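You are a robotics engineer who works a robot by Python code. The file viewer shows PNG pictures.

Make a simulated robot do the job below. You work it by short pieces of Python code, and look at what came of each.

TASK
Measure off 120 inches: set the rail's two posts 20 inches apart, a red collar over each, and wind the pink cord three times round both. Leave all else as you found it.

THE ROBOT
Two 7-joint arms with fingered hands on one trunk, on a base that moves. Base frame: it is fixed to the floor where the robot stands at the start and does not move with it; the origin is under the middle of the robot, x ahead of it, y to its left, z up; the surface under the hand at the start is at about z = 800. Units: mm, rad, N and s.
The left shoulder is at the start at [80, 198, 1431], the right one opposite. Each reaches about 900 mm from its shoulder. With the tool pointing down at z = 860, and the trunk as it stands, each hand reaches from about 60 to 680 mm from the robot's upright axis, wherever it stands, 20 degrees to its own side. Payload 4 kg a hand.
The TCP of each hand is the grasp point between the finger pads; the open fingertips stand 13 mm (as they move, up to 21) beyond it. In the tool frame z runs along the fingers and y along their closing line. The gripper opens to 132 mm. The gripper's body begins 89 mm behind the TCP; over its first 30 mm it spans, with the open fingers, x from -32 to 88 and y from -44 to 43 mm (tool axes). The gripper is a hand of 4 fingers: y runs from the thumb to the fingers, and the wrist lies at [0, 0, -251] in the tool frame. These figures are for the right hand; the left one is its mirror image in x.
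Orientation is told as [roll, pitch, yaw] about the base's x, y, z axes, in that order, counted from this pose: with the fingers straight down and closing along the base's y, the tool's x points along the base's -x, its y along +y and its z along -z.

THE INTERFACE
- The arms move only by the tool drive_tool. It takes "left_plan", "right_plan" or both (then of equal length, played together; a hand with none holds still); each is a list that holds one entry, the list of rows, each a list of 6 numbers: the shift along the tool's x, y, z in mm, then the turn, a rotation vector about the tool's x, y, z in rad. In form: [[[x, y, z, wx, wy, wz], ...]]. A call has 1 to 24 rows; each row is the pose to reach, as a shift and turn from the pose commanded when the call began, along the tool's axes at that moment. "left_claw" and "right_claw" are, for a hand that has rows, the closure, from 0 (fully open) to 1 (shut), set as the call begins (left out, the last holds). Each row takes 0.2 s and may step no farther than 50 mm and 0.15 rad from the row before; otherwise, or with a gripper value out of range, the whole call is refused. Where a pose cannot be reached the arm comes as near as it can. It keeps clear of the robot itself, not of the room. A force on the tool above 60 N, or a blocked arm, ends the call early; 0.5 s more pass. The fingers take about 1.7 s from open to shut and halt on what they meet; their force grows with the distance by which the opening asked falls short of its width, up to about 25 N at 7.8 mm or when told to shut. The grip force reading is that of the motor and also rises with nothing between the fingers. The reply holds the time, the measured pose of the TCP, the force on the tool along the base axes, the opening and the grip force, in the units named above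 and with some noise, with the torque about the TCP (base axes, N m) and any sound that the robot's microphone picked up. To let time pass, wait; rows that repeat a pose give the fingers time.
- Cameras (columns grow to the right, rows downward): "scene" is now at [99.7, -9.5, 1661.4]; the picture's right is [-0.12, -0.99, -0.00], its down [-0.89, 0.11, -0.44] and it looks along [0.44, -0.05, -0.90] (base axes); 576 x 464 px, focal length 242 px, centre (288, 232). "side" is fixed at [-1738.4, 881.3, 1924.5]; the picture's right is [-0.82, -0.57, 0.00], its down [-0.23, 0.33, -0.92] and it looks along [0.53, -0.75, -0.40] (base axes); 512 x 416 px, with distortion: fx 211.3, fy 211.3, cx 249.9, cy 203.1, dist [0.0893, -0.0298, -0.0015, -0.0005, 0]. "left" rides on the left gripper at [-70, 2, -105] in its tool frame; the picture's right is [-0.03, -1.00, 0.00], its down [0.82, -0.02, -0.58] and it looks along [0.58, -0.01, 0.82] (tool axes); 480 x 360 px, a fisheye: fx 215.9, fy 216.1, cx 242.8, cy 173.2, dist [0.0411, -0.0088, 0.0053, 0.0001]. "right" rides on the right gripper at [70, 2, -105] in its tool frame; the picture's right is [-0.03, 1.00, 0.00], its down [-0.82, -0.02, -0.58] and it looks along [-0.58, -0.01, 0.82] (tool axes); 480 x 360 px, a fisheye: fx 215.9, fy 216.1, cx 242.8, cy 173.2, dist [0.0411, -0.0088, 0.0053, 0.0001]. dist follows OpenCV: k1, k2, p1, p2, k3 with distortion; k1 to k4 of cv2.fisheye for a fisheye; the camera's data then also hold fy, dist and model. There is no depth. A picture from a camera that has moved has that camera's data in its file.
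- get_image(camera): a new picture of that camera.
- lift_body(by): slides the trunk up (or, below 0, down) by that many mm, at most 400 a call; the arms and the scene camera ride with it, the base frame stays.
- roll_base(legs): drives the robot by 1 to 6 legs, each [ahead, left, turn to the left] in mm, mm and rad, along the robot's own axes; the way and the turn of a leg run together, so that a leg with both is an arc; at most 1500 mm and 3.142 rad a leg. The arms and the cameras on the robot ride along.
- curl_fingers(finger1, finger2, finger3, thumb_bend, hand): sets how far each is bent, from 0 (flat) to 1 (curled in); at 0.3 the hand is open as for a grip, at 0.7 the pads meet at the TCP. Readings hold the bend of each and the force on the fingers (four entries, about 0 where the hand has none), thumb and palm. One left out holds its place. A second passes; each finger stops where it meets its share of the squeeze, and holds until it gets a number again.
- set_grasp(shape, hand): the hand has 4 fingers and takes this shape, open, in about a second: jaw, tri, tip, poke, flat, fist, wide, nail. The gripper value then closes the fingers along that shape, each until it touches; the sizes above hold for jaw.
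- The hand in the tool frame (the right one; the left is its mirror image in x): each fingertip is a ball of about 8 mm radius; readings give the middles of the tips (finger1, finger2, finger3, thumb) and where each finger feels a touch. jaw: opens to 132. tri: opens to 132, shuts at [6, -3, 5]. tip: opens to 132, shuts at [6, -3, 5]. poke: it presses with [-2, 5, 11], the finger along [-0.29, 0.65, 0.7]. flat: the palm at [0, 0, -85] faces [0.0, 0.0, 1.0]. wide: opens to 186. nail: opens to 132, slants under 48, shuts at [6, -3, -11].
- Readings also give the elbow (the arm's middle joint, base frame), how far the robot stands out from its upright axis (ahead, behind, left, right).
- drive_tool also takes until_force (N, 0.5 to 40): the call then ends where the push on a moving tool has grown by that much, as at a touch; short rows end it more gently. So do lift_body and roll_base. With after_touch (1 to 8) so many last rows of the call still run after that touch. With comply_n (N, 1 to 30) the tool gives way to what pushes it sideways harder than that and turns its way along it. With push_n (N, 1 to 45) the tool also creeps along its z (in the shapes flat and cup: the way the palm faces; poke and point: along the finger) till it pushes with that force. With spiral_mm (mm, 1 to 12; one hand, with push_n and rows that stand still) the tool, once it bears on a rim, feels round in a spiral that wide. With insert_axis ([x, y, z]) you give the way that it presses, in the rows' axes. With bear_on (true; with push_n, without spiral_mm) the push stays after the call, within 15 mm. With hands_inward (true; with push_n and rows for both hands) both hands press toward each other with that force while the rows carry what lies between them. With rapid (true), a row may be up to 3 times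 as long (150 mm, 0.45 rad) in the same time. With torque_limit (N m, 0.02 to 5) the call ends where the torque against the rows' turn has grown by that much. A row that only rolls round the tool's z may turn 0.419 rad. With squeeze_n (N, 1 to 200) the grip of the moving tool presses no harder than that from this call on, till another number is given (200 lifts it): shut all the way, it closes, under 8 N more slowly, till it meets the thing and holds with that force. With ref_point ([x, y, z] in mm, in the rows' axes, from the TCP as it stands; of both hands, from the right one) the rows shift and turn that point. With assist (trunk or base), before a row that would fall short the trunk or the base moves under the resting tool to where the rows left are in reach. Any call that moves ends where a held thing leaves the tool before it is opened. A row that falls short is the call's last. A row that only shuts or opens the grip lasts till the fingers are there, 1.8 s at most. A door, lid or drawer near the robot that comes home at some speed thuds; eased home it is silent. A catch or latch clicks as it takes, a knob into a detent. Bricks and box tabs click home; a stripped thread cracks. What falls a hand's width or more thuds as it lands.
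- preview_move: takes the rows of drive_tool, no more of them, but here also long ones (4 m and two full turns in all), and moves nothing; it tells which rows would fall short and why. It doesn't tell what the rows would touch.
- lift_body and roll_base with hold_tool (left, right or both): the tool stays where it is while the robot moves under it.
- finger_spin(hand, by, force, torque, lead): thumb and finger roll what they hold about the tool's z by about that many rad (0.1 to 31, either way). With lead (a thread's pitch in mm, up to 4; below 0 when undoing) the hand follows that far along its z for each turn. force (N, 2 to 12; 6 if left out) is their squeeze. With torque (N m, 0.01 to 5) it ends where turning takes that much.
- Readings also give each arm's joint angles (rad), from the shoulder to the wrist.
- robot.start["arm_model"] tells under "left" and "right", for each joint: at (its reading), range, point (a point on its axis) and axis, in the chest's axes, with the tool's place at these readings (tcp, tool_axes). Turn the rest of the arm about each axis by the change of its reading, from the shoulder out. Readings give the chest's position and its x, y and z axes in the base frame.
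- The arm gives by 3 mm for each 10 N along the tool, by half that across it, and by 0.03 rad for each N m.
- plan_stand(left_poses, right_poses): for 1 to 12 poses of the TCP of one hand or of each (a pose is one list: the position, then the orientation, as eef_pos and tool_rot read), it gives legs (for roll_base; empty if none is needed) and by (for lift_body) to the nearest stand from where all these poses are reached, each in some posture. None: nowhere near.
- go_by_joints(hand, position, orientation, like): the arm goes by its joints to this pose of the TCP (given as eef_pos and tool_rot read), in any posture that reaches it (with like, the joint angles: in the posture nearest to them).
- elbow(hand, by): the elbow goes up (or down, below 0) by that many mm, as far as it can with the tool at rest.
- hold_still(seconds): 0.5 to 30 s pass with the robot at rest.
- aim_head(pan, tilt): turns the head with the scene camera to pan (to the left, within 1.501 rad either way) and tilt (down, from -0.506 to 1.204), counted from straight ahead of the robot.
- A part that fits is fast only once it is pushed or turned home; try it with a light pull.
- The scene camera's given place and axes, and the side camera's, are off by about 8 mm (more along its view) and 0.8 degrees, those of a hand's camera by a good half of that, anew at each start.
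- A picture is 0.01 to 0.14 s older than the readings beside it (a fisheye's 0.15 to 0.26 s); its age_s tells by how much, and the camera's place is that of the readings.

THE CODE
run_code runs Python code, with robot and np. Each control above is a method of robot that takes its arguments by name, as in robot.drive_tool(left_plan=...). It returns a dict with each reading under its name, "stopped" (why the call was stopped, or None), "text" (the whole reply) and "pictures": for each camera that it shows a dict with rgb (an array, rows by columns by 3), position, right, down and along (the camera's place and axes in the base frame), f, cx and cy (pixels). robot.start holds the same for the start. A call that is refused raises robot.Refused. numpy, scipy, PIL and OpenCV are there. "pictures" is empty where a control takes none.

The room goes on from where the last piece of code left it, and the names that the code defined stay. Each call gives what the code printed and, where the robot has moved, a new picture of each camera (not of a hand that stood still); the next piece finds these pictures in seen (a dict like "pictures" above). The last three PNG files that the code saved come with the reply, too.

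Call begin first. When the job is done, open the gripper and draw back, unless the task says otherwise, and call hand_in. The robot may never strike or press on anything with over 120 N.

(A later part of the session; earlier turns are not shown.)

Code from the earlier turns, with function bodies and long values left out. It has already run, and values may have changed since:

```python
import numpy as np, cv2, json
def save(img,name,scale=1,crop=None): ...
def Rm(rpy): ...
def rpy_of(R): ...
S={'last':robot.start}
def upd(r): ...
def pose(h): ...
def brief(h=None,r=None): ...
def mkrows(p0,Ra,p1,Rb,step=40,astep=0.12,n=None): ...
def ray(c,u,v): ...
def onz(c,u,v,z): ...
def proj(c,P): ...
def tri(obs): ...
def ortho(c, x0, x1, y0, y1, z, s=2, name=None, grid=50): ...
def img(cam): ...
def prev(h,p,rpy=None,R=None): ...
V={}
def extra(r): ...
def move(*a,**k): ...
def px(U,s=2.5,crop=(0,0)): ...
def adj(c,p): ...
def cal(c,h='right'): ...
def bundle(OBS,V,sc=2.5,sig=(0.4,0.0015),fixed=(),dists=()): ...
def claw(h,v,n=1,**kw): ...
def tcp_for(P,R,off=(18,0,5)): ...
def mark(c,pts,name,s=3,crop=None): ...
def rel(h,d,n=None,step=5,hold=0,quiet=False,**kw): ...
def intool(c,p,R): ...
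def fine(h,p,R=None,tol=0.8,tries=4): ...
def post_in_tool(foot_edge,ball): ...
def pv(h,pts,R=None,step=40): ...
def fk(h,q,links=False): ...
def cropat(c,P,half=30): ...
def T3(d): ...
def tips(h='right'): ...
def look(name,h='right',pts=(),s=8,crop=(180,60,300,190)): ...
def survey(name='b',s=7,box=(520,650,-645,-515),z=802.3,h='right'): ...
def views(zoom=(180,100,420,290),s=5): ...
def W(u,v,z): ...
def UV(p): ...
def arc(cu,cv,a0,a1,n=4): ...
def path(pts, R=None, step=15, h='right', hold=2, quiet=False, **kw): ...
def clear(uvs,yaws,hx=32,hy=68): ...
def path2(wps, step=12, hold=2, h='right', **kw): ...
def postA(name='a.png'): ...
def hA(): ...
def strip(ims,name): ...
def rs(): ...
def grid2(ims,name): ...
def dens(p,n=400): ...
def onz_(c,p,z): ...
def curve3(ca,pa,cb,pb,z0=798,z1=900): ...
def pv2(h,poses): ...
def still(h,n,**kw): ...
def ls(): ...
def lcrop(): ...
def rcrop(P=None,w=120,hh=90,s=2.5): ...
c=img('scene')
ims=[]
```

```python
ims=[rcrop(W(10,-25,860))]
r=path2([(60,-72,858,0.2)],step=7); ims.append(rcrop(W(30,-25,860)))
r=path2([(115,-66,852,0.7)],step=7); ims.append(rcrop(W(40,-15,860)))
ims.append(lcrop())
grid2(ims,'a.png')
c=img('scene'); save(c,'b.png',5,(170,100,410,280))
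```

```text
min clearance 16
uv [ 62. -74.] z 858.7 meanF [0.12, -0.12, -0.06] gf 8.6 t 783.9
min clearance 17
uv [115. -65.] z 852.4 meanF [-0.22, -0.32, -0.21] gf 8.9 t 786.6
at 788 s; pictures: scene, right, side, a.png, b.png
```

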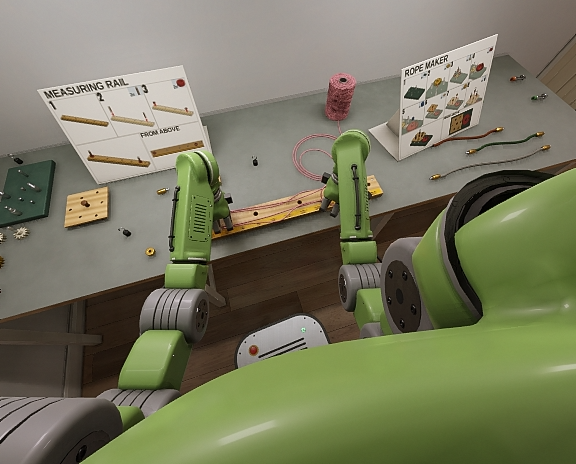

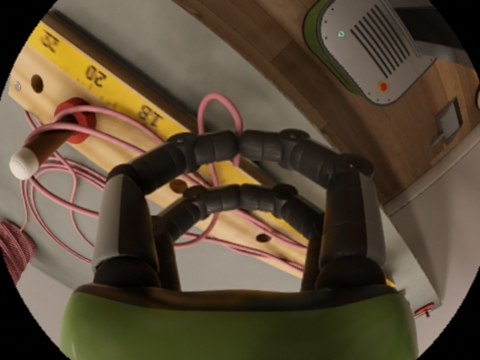

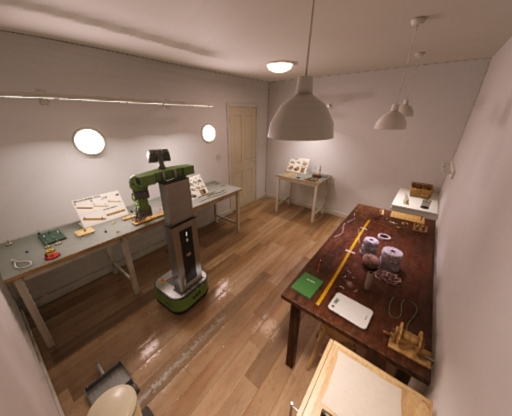

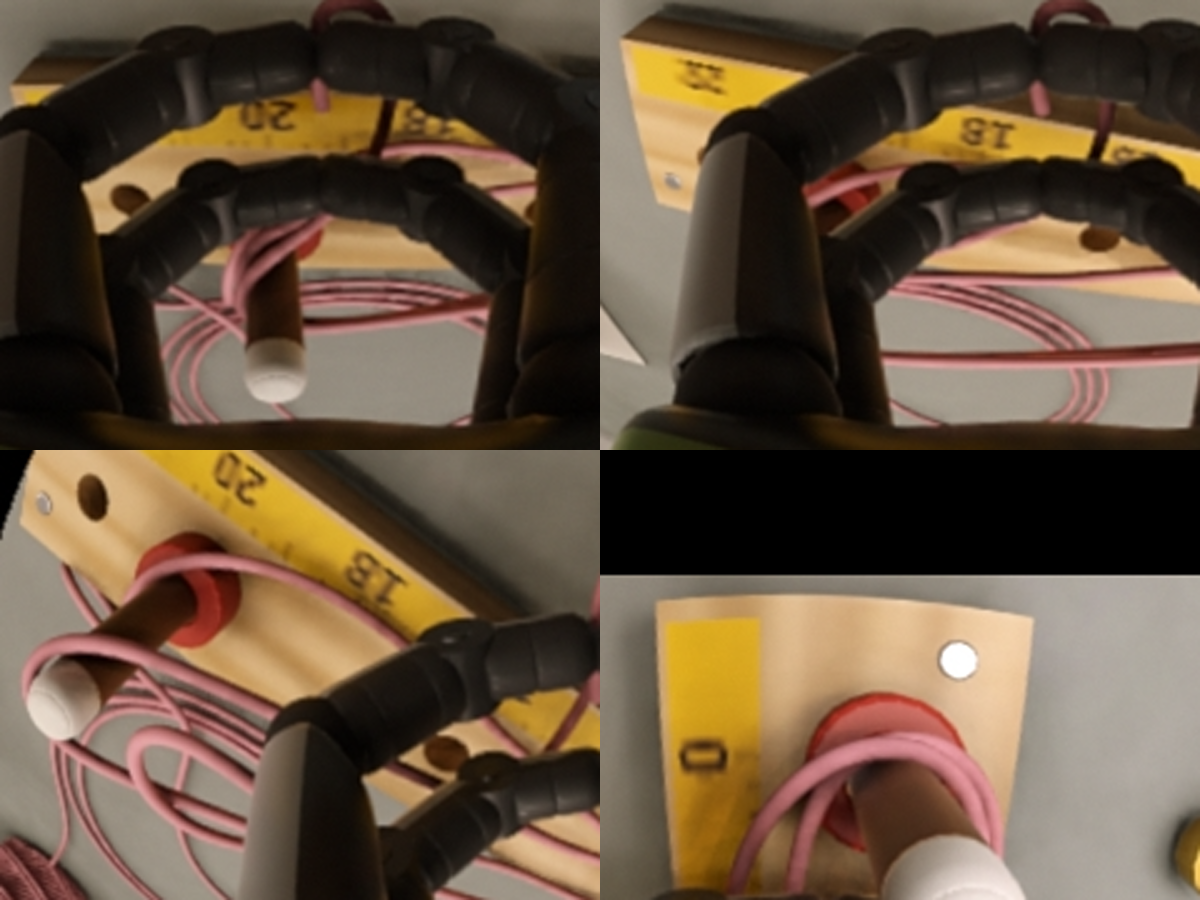

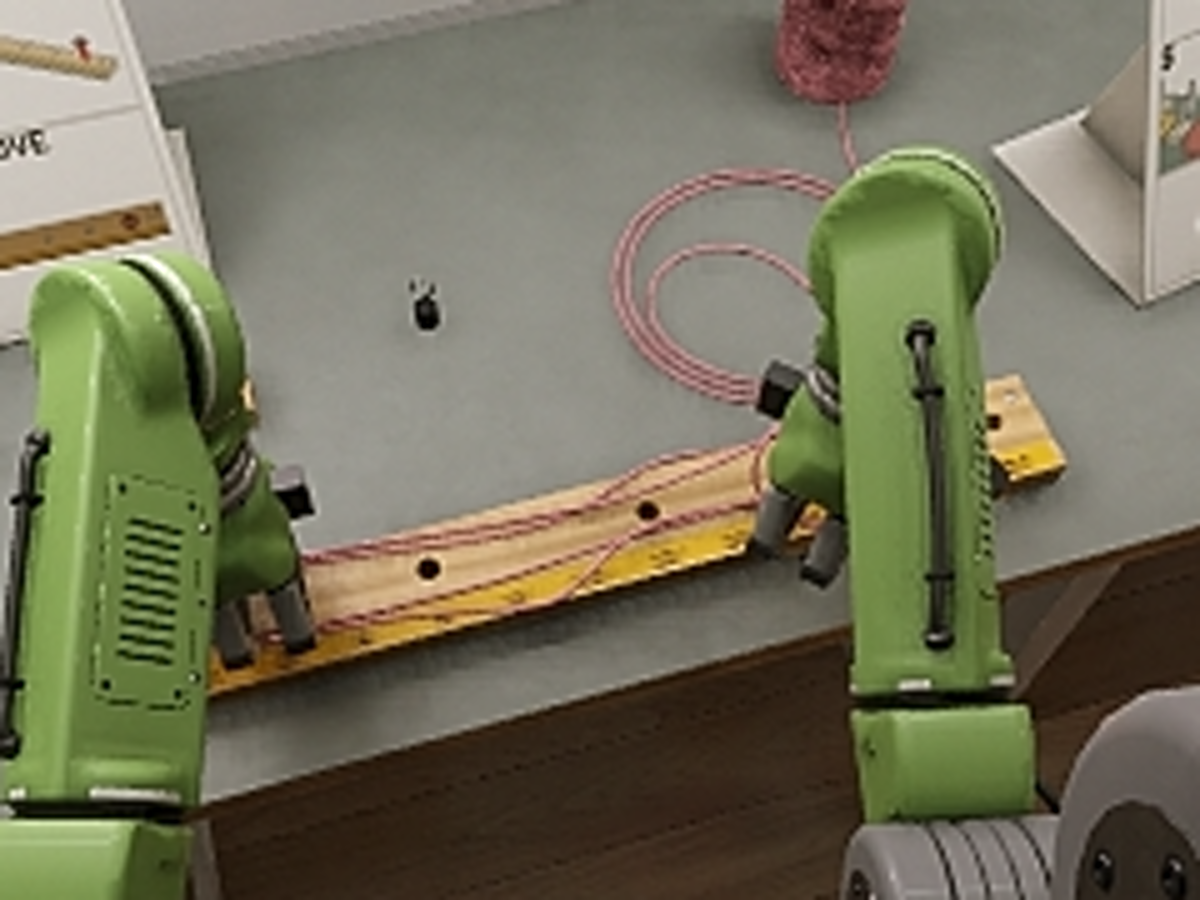

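```python
c=img('right'); V['r']=c; mark(cal(c,'right'),[W(0,-8,z) for z in (838,858,878,898)],'a.png',4,(0,70,330,300))
c=img('left'); save(c,'b.png',4,(150,130,370,310))
```

```text
at 788 s; pictures: a.png, b.png
```

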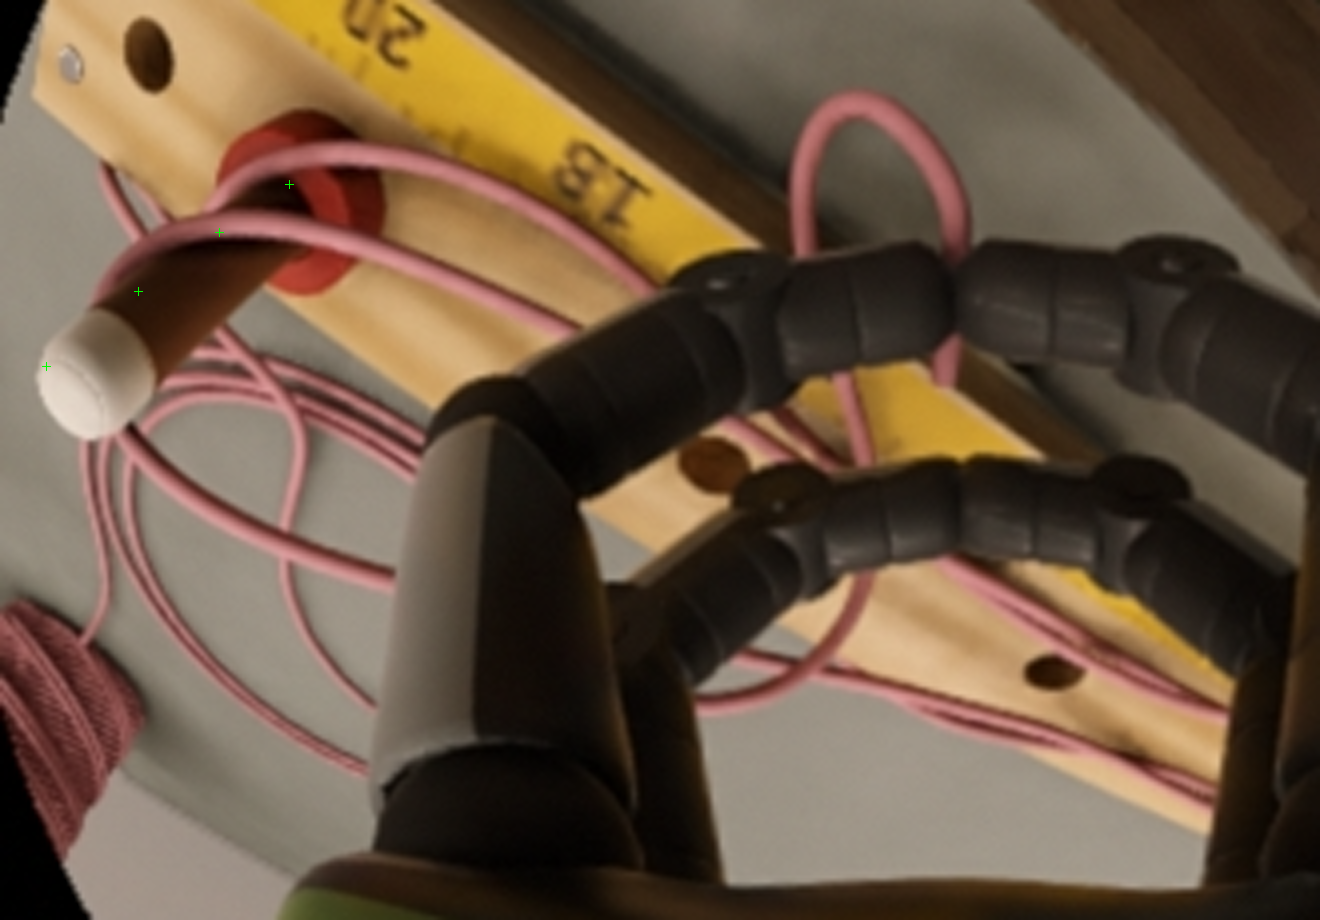

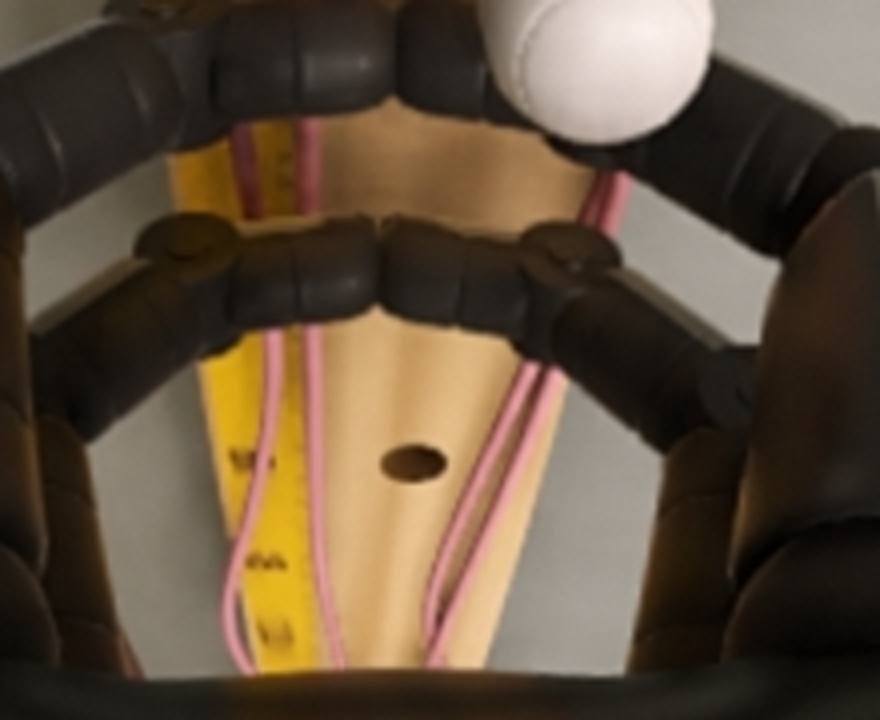

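```python
ims=[]
r=path([W(115,-40,885),W(115,40,890),W(90,95,885)],Rm([0,0,-0.3]),step=10,hold=1); ims.append(rs())
r=path2([(0,90,870,-0.5),(-100,70,862,-0.8)],step=10); ims.append(rs())
r=path2([(-160,45,858,-0.9)],step=8); ims.append(rs())
ims.append(lcrop())
grid2(ims,'a.png')
c=img('scene'); save(c,'b.png',5,(170,100,410,280))
```

```text
uv [88. 95.] z 886.9 F [0.0, 0.0, 0.7] meanF None gf 9.4 t 792.1
min clearance 33
uv [-100.   69.] z 860.0 meanF [0.08, 0.1, 0.01] gf 9.4 t 796.8
min clearance 81
uv [-160.   47.] z 859.5 meanF [0.07, -0.12, -0.24] gf 9.5 t 799.3
at 800 s; pictures: scene, right, side, a.png, b.png
```

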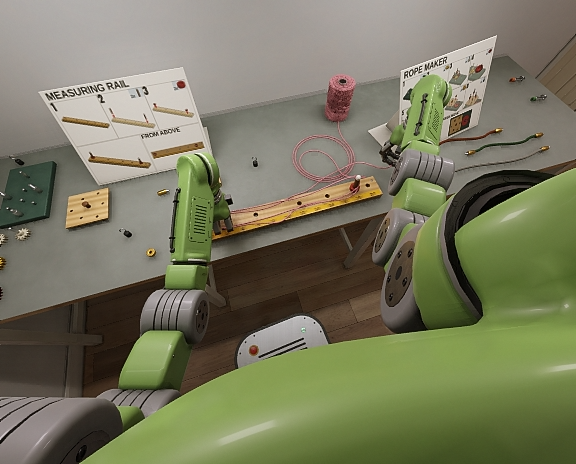

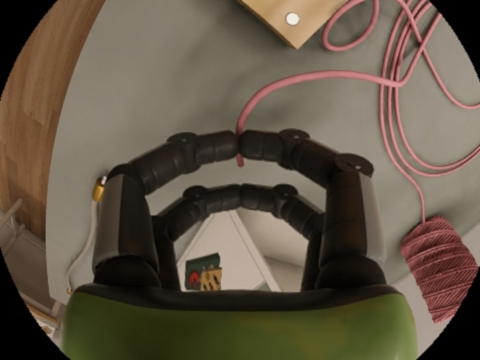

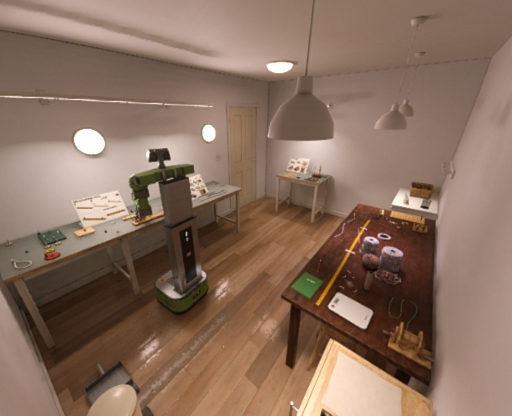

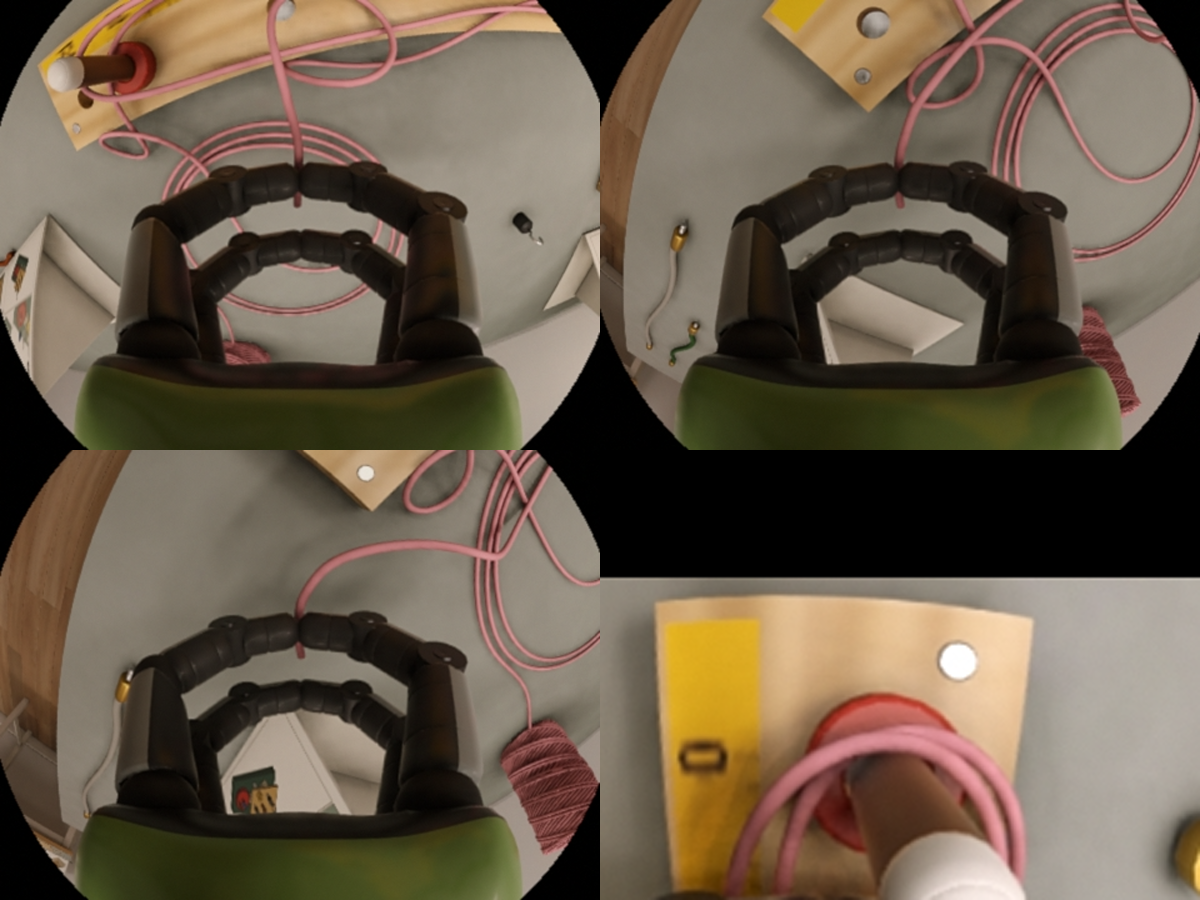

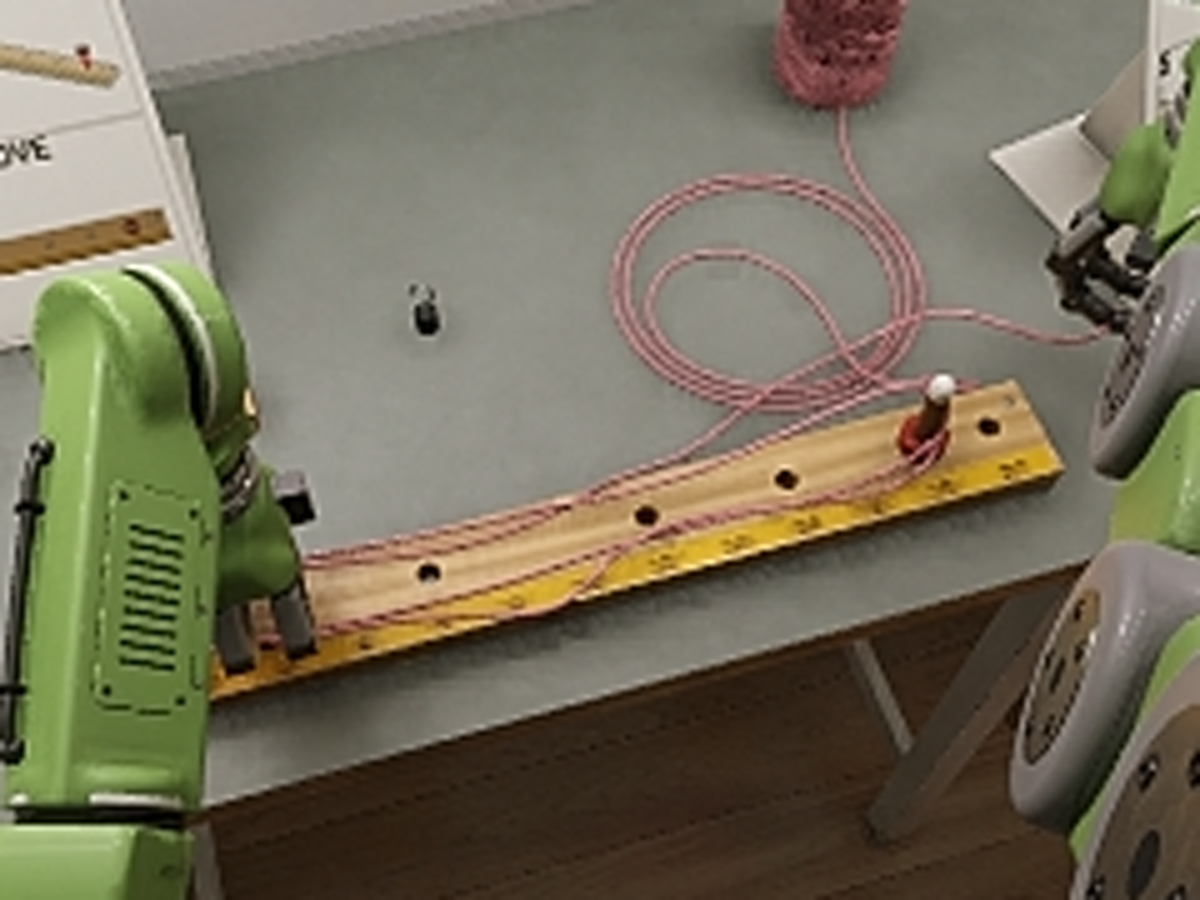

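```python
ims=[]
r=path2([(-178,0,868,-0.9),(-160,-50,868,-0.7)],step=8); ims.append(rs())
r=path2([(-100,-80,866,-0.3)],step=8); ims.append(rs())
r=path2([(-20,-85,866,0.2)],step=8); ims.append(rs())
r=path2([(50,-90,866,0.7)],step=8); ims.append(rs())
grid2(ims,'a.png')
c=img('scene'); save(c,'b.png',5,(170,100,410,280))
```

```text
min clearance 85
uv [-161.  -52.] z 869.7 meanF [0.2, 0.14, 0.14] gf 8.7 t 803.1
min clearance 45
uv [-100.  -78.] z 862.9 meanF [0.07, 0.18, -0.01] gf 9.1 t 805.5
min clearance 36
uv [-19. -87.] z 866.8 meanF [-0.06, 0.24, -0.17] gf 9.1 t 808.0
min clearance 15
uv [ 53. -89.] z 866.5 meanF [-0.04, 0.15, 0.13] gf 9.1 t 810.4
at 810 s; pictures: scene, right, side, a.png, b.png
```

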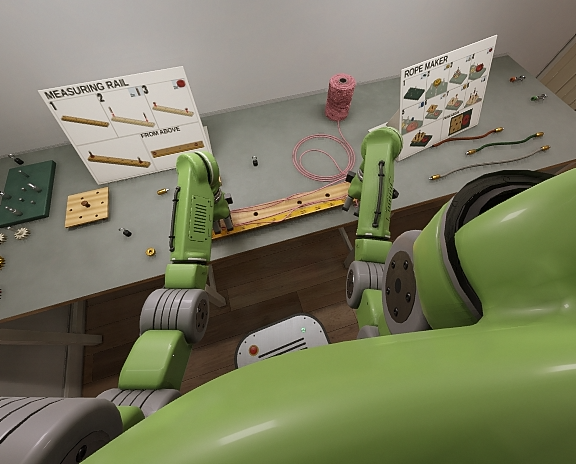

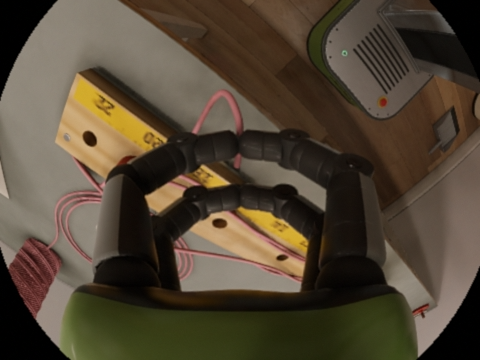

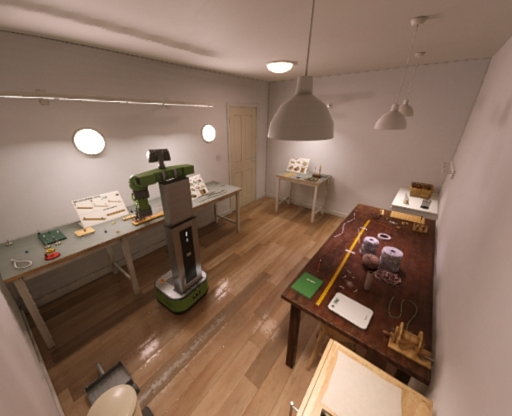

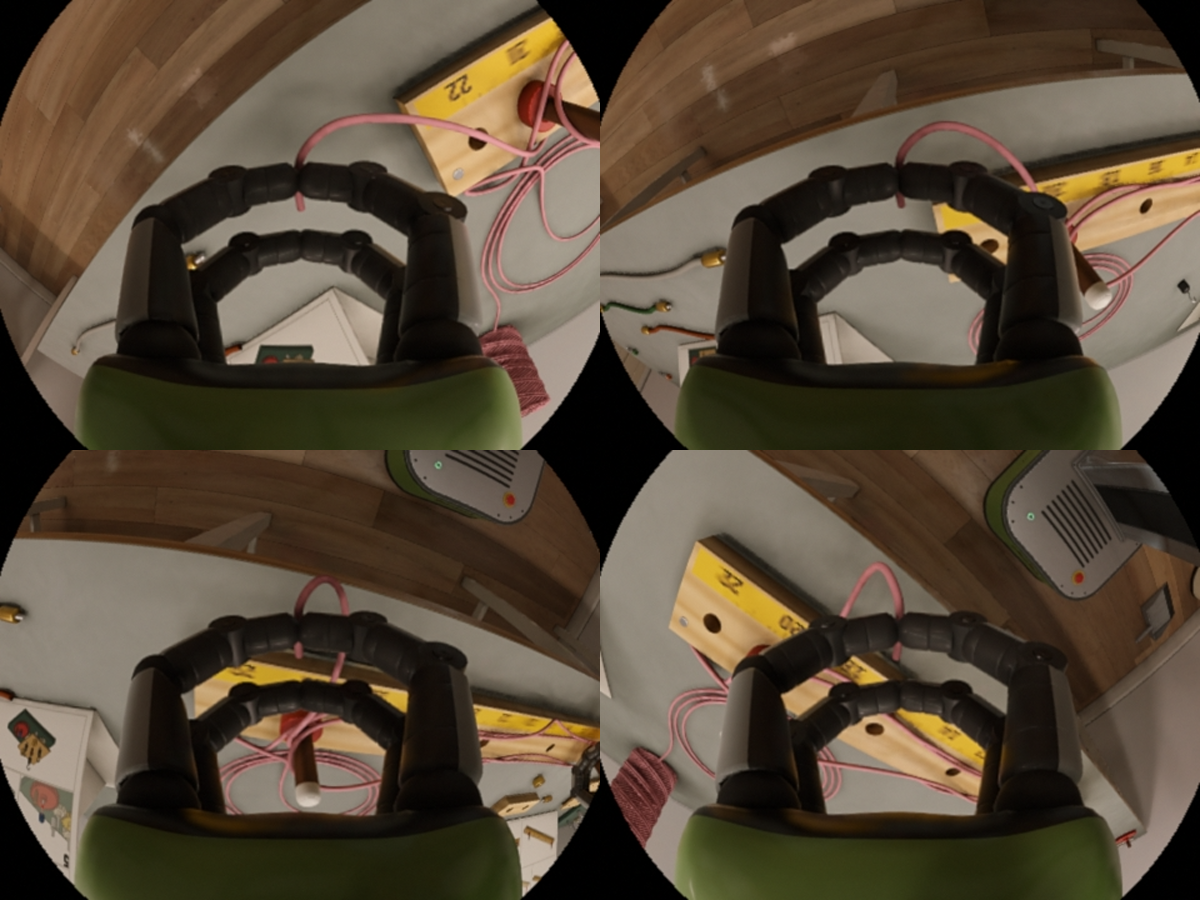

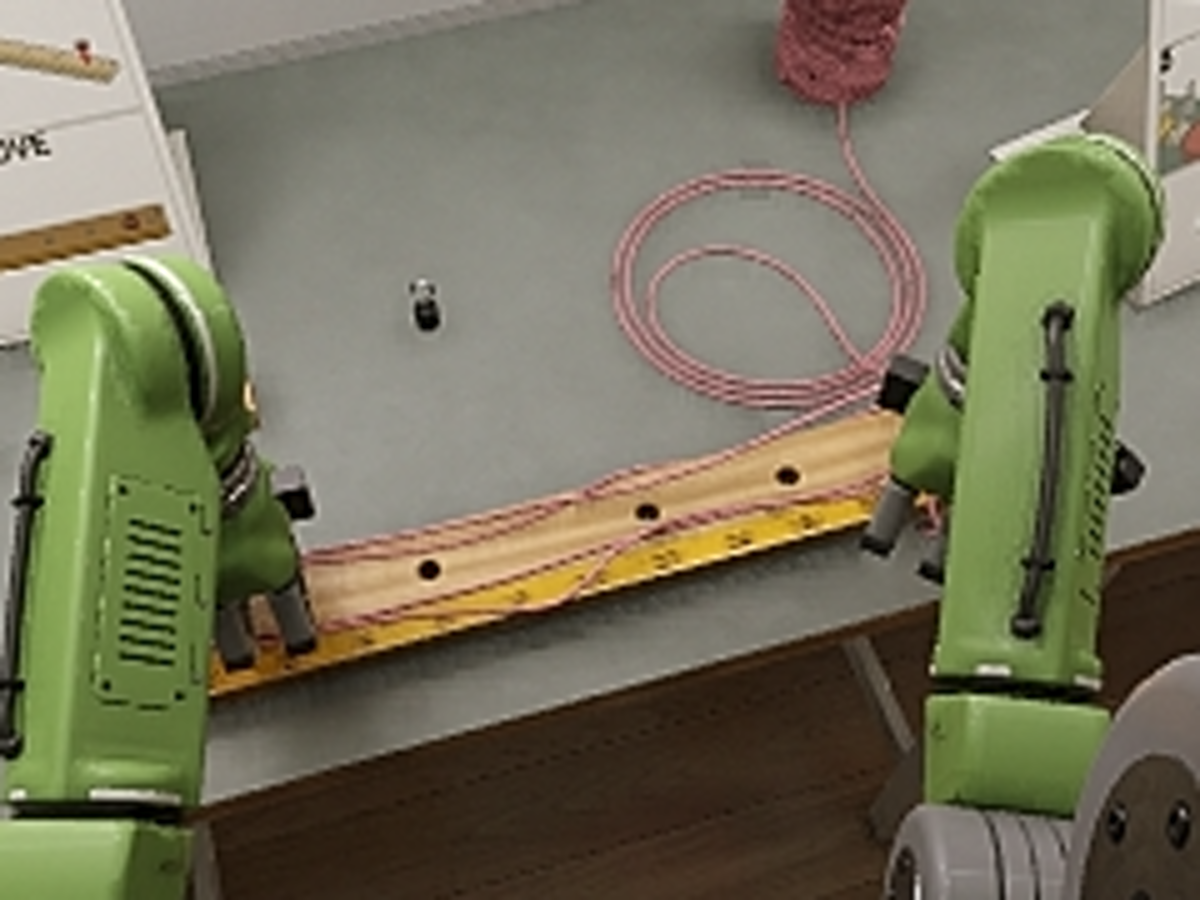

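```python
r=path2([(85,-80,858,1.0),(105,-66,850,1.35)],step=7); print(r['right_joint angles'])
c=img('right'); V['r']=c; mark(cal(c,'right'),[W(0,0,z) for z in (838,858,878,898)],'a.png',4,(0,0,300,225))
c=img('scene'); save(c,'b.png',5,(170,100,410,280))
```

```text
min clearance 29
uv [102. -65.] z 851.4 meanF [0.15, -0.19, -0.03] gf 9.2 t 812.9
[0.34, -0.354, 0.99, 1.347, 1.072, -2.606, -2.183]
at 813 s; pictures: scene, right, side, a.png, b.png
```

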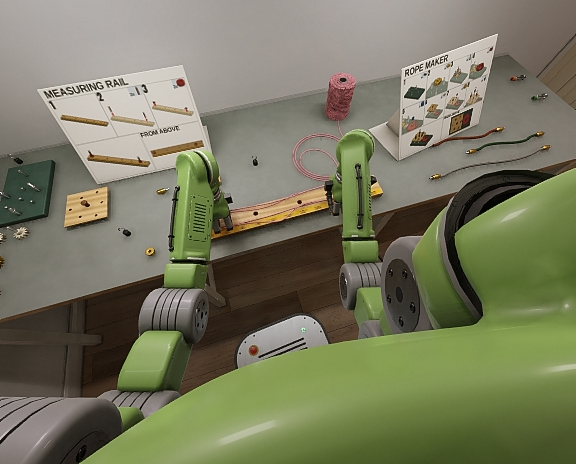

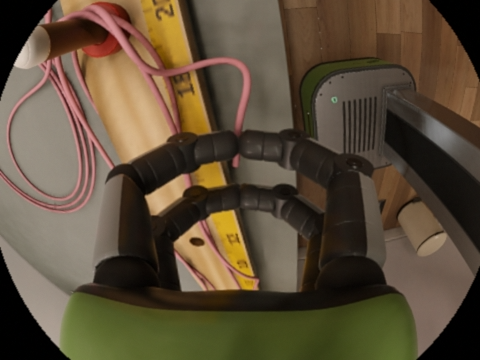

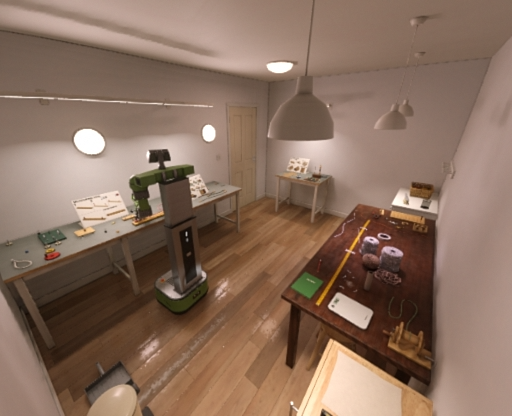

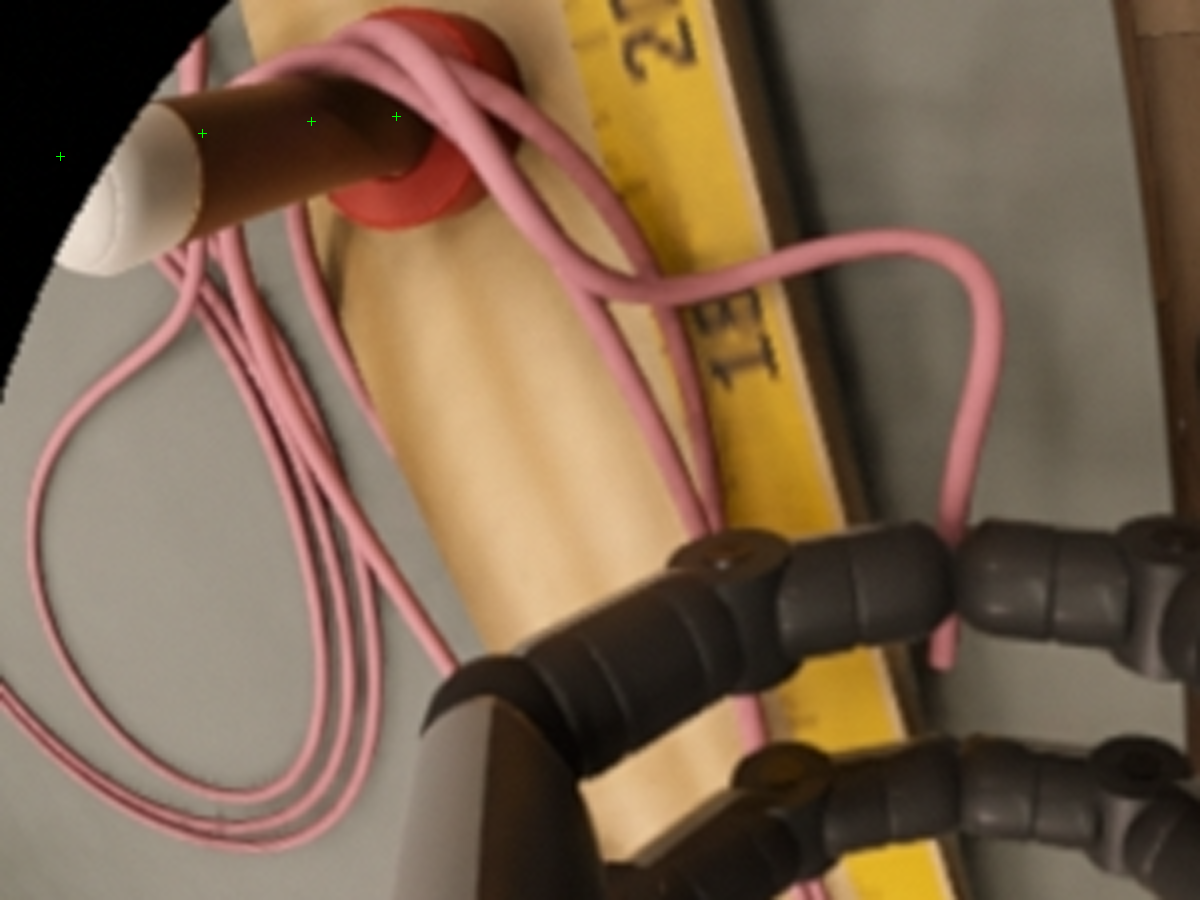

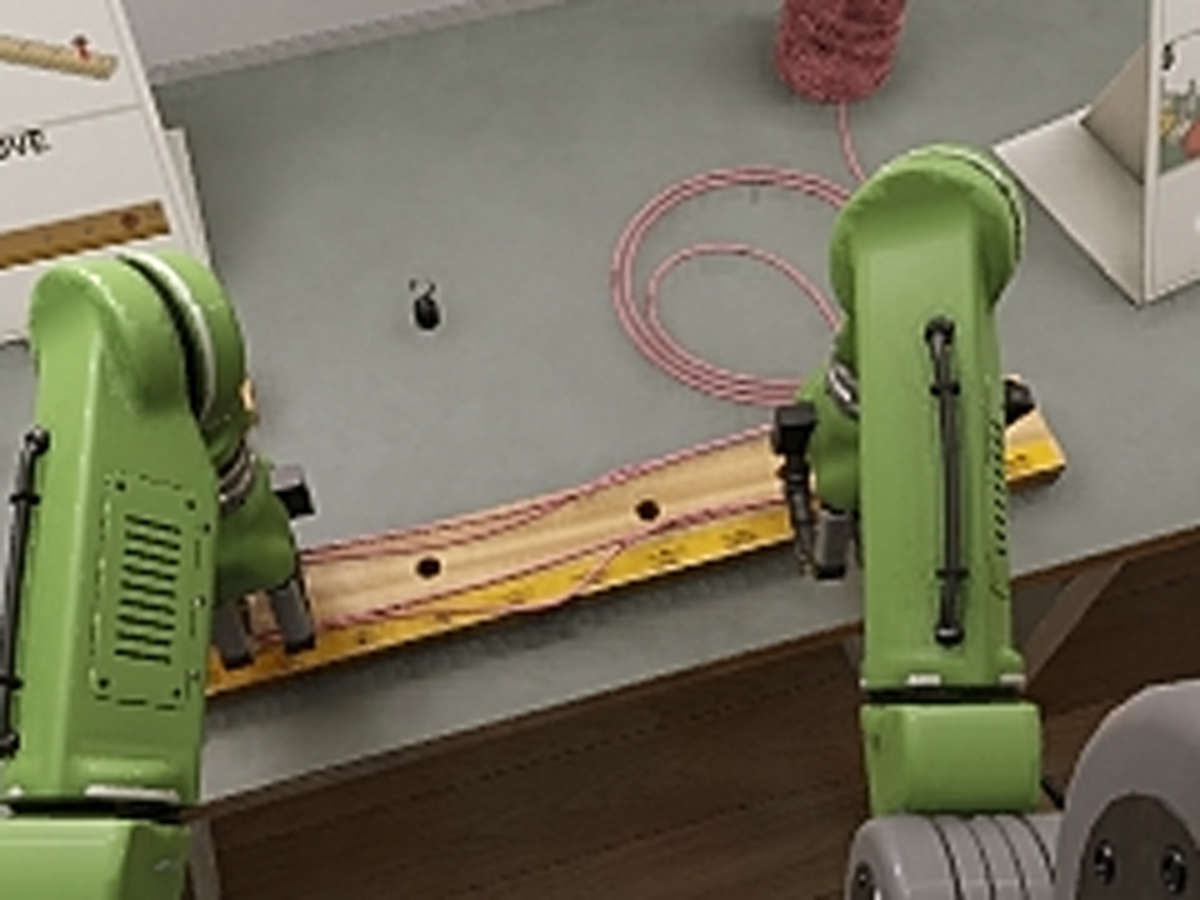

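```python
r=path2([(105,-62,838,1.35)],step=5)
claw('right',0.72,6)
ims=[rs()]
r=path([W(108,-62,925)],Rm([0,0,1.35]),step=12,hold=2); ims.append(rs())
claw('right',0.3,4)
r=path([W(40,30,950)],Rm([0,0,0.0]),step=15,hold=3); ims.append(rs())
r=path([W(60,170,985)],Rm([0,0,-0.1]),step=15,hold=3); c=img('right'); V['co1']=c; ims.append(rs())
grid2(ims,'a.png')
ortho(cal(c,'right'),380,760,-760,-400,802.4,s=3,name='c.png',grid=20)
c=img('scene'); save(c,'b.png',5,(170,100,410,280))
```

```text
min clearance 53
uv [107. -64.] z 836.4 meanF [-0.18, -0.28, -0.56] gf 9.0 t 814.0
uv [106. -61.] z 924.4 F [-0.2, 0.0, -0.5] meanF [-0.19, -0.09, 0.34] gf 0.0 t 818.3
uv [41. 29.] z 948.6 F [0.8, 0.2, 0.3] meanF [0.33, 0.05, 0.02] gf 0.1 t 823.8
uv [ 59. 171.] z 986.4 F [0.0, 0.5, 1.1] meanF [0.54, -0.25, -0.1] gf 0.2 t 826.5
at 827 s; pictures: scene, right, side, a.png, c.png, b.png
```

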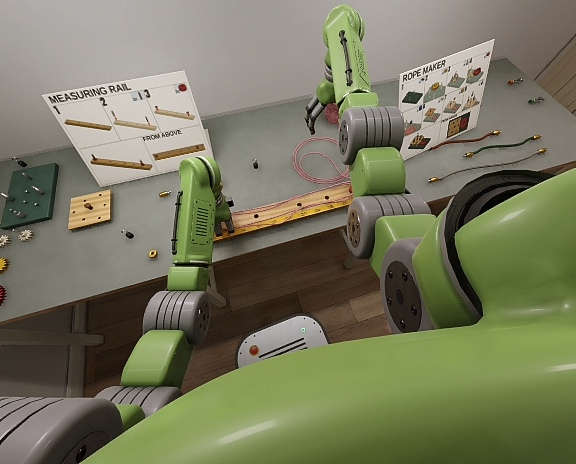

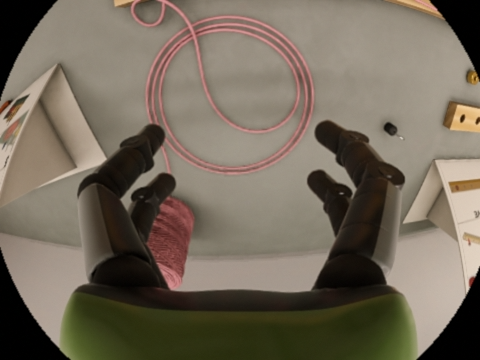

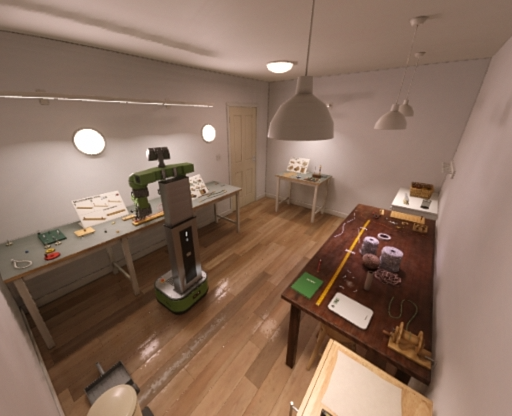

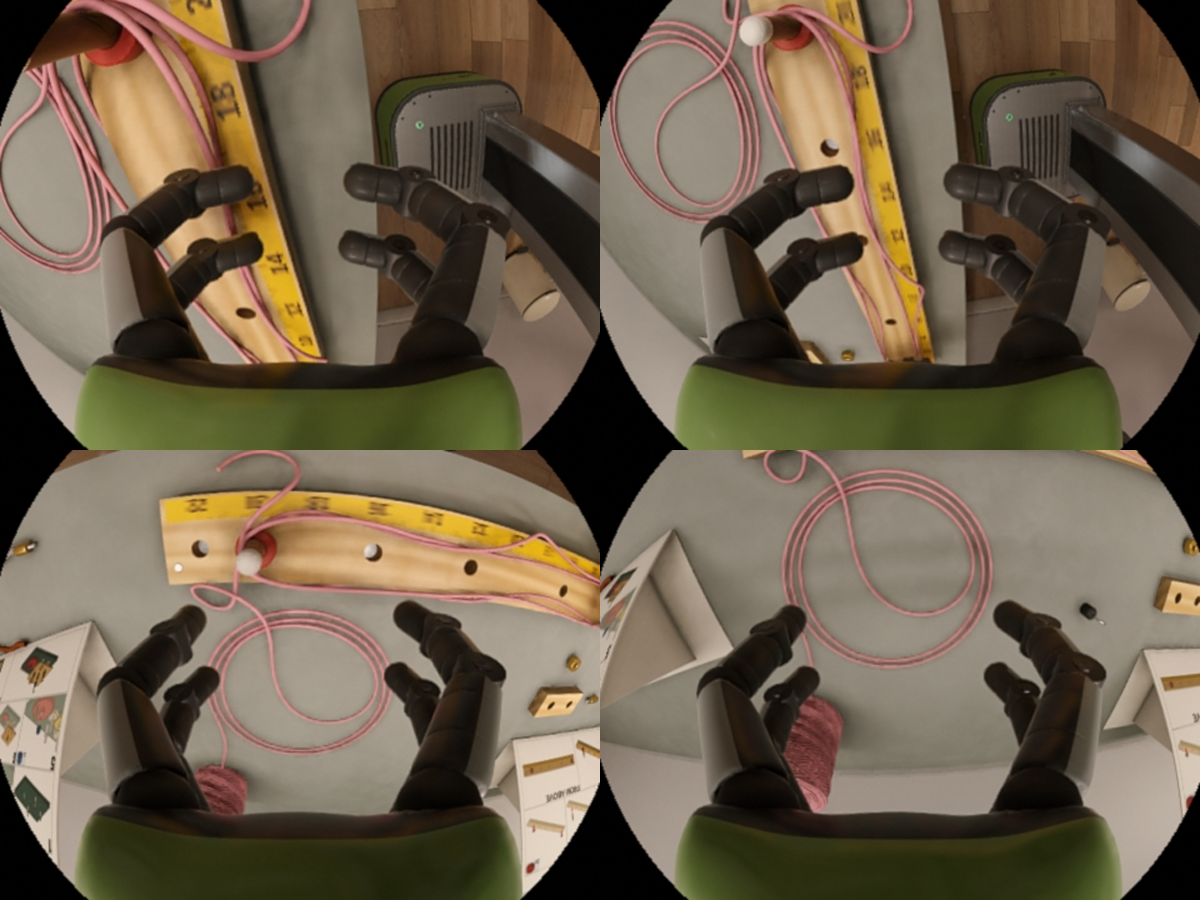

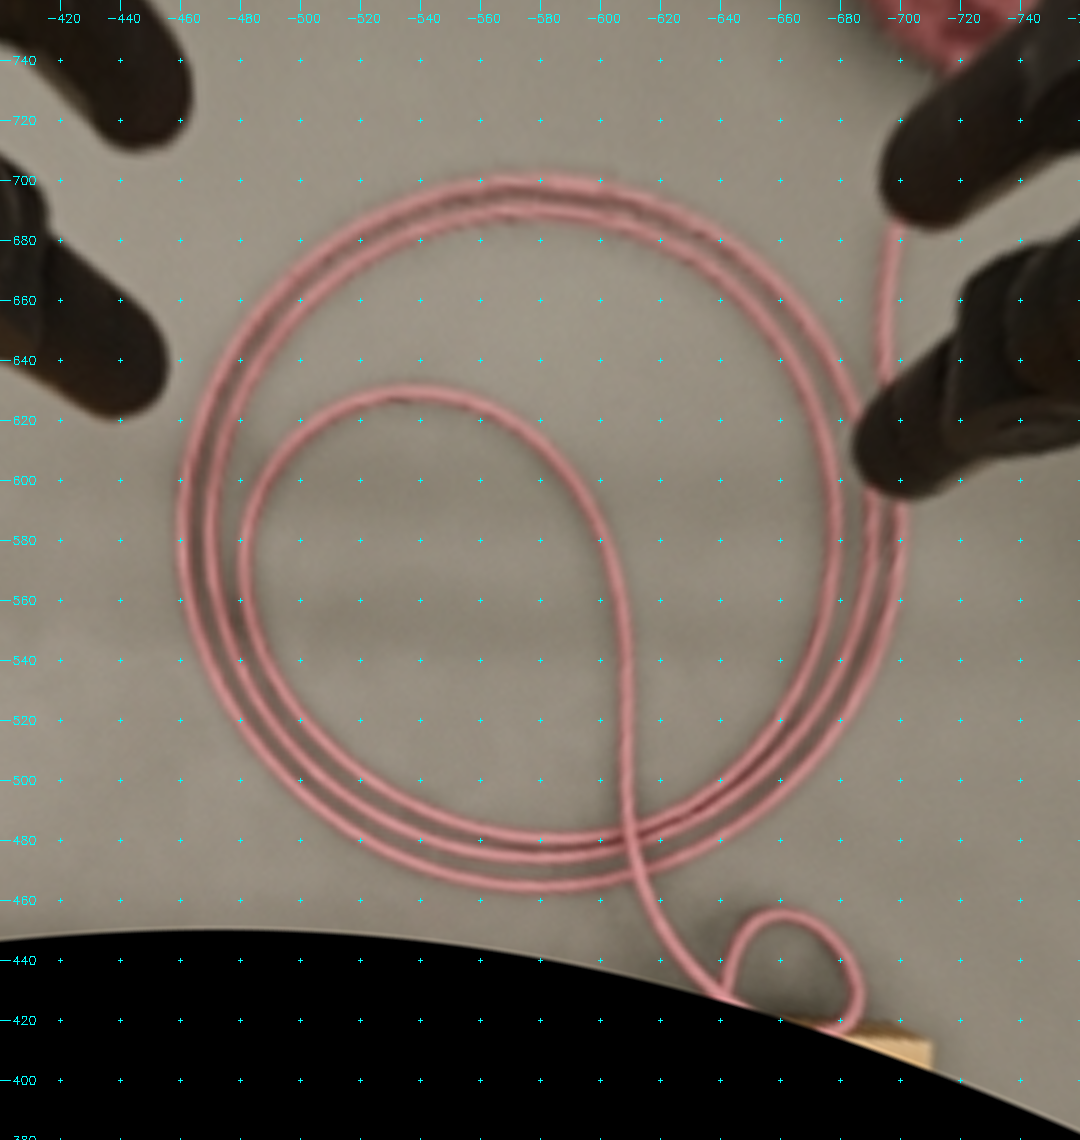

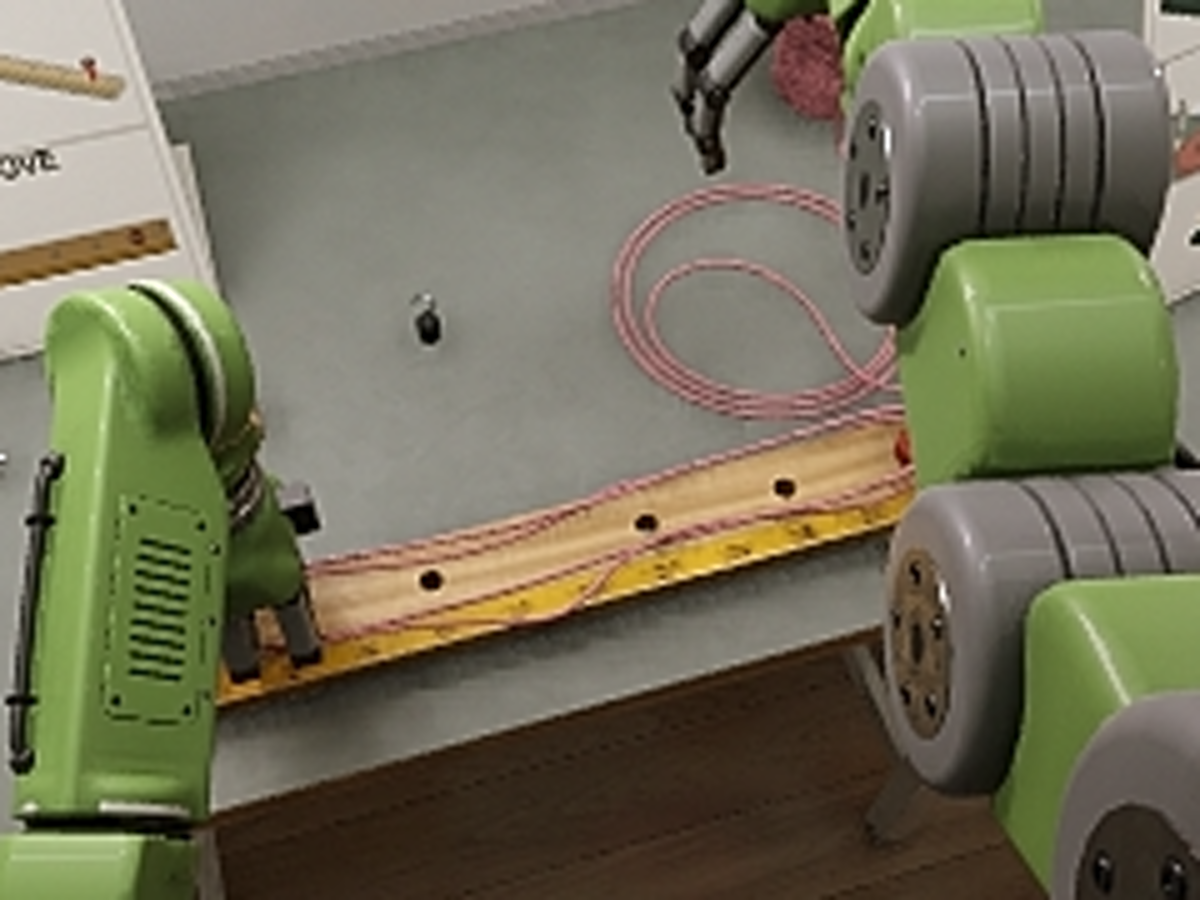

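```python
c=img('scene'); save(c,'b.png',5,(170,100,410,280))
save(img('right'),'r.png',2); save(img('left'),'l.png',2)
print(S['last']['text'])
```

```text
time: 826.5
left_eef_pos: [407.5, -150.9, 840.4]
left_tool_rot: [-0.002, -0.001, 1.508]
left_force: [0.0, -0.1, 0.2]
left_mean force: [0.08, 0.07, 0.26]
left_ft_torque: [-0.01, -0.01, 0.0]
left_grip_width: 0.0
left_grasp_force: 4.9
left_shape: nail
left_bend: [0.76, 0.75, 0.75, 0.85]
left_finger forces: [0.0, 0.1, 0.1, 0.0, 0.0, 0.0]
left_fingertips: [[-17.6, 5.0, -10.7], [17.8, 6.0, -10.5], [18.3, -6.2, -10.6], [-17.7, -5.6, -10.6]]
left_joint angles: [-0.374, -0.038, 0.918, 0.939, 2.309, 2.285, -0.525]
left_elbow: [122.0, -41.2, 1055.4]
right_eef_pos: [566.8, -561.2, 986.4]
right_tool_rot: [0.002, 0.006, -0.096]
right_force: [0.0, 0.5, 1.1]
right_mean force: [0.54, -0.25, -0.1]
right_ft_torque: [0.01, 0.01, 0.07]
right_grip_width: 88.7
right_grasp_force: 0.2
right_shape: nail
right_bend: [0.42, 0.42, 0.42, 0.44]
right_finger forces: [0.0, 0.1, 0.1, 0.0, 0.0, 0.0]
right_fingertips: [[18.6, 54.4, 5.2], [-18.1, 54.1, 5.2], [-18.0, -53.9, 4.7], [18.3, -54.4, 6.4]]
right_joint angles: [0.302, 0.862, 0.648, 0.25, 0.773, -2.194, -0.998]
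right_elbow: [271.6, -469.5, 1215.4]
right joints allow a turn about the tool's z of: [4.014, -2.094]
trunk travel left (down, up): [-715.0, 125.0]
robot x, y, heading: [-95.0, -186.3, 0.004]
stands out: [716.0, 275.0, 284.0, 454.0]
chest position: [-90.8, -187.7, 1301.1]
chest axes: [[1.0, 0.0055, -0.0027], [-0.0055, 1.0, 0.001], [0.0027, -0.001, 1.0]]
head pan, tilt: [-0.351, 1.11]
stops so far: 4
at 827 s; pictures: b.png, r.png, l.png
```

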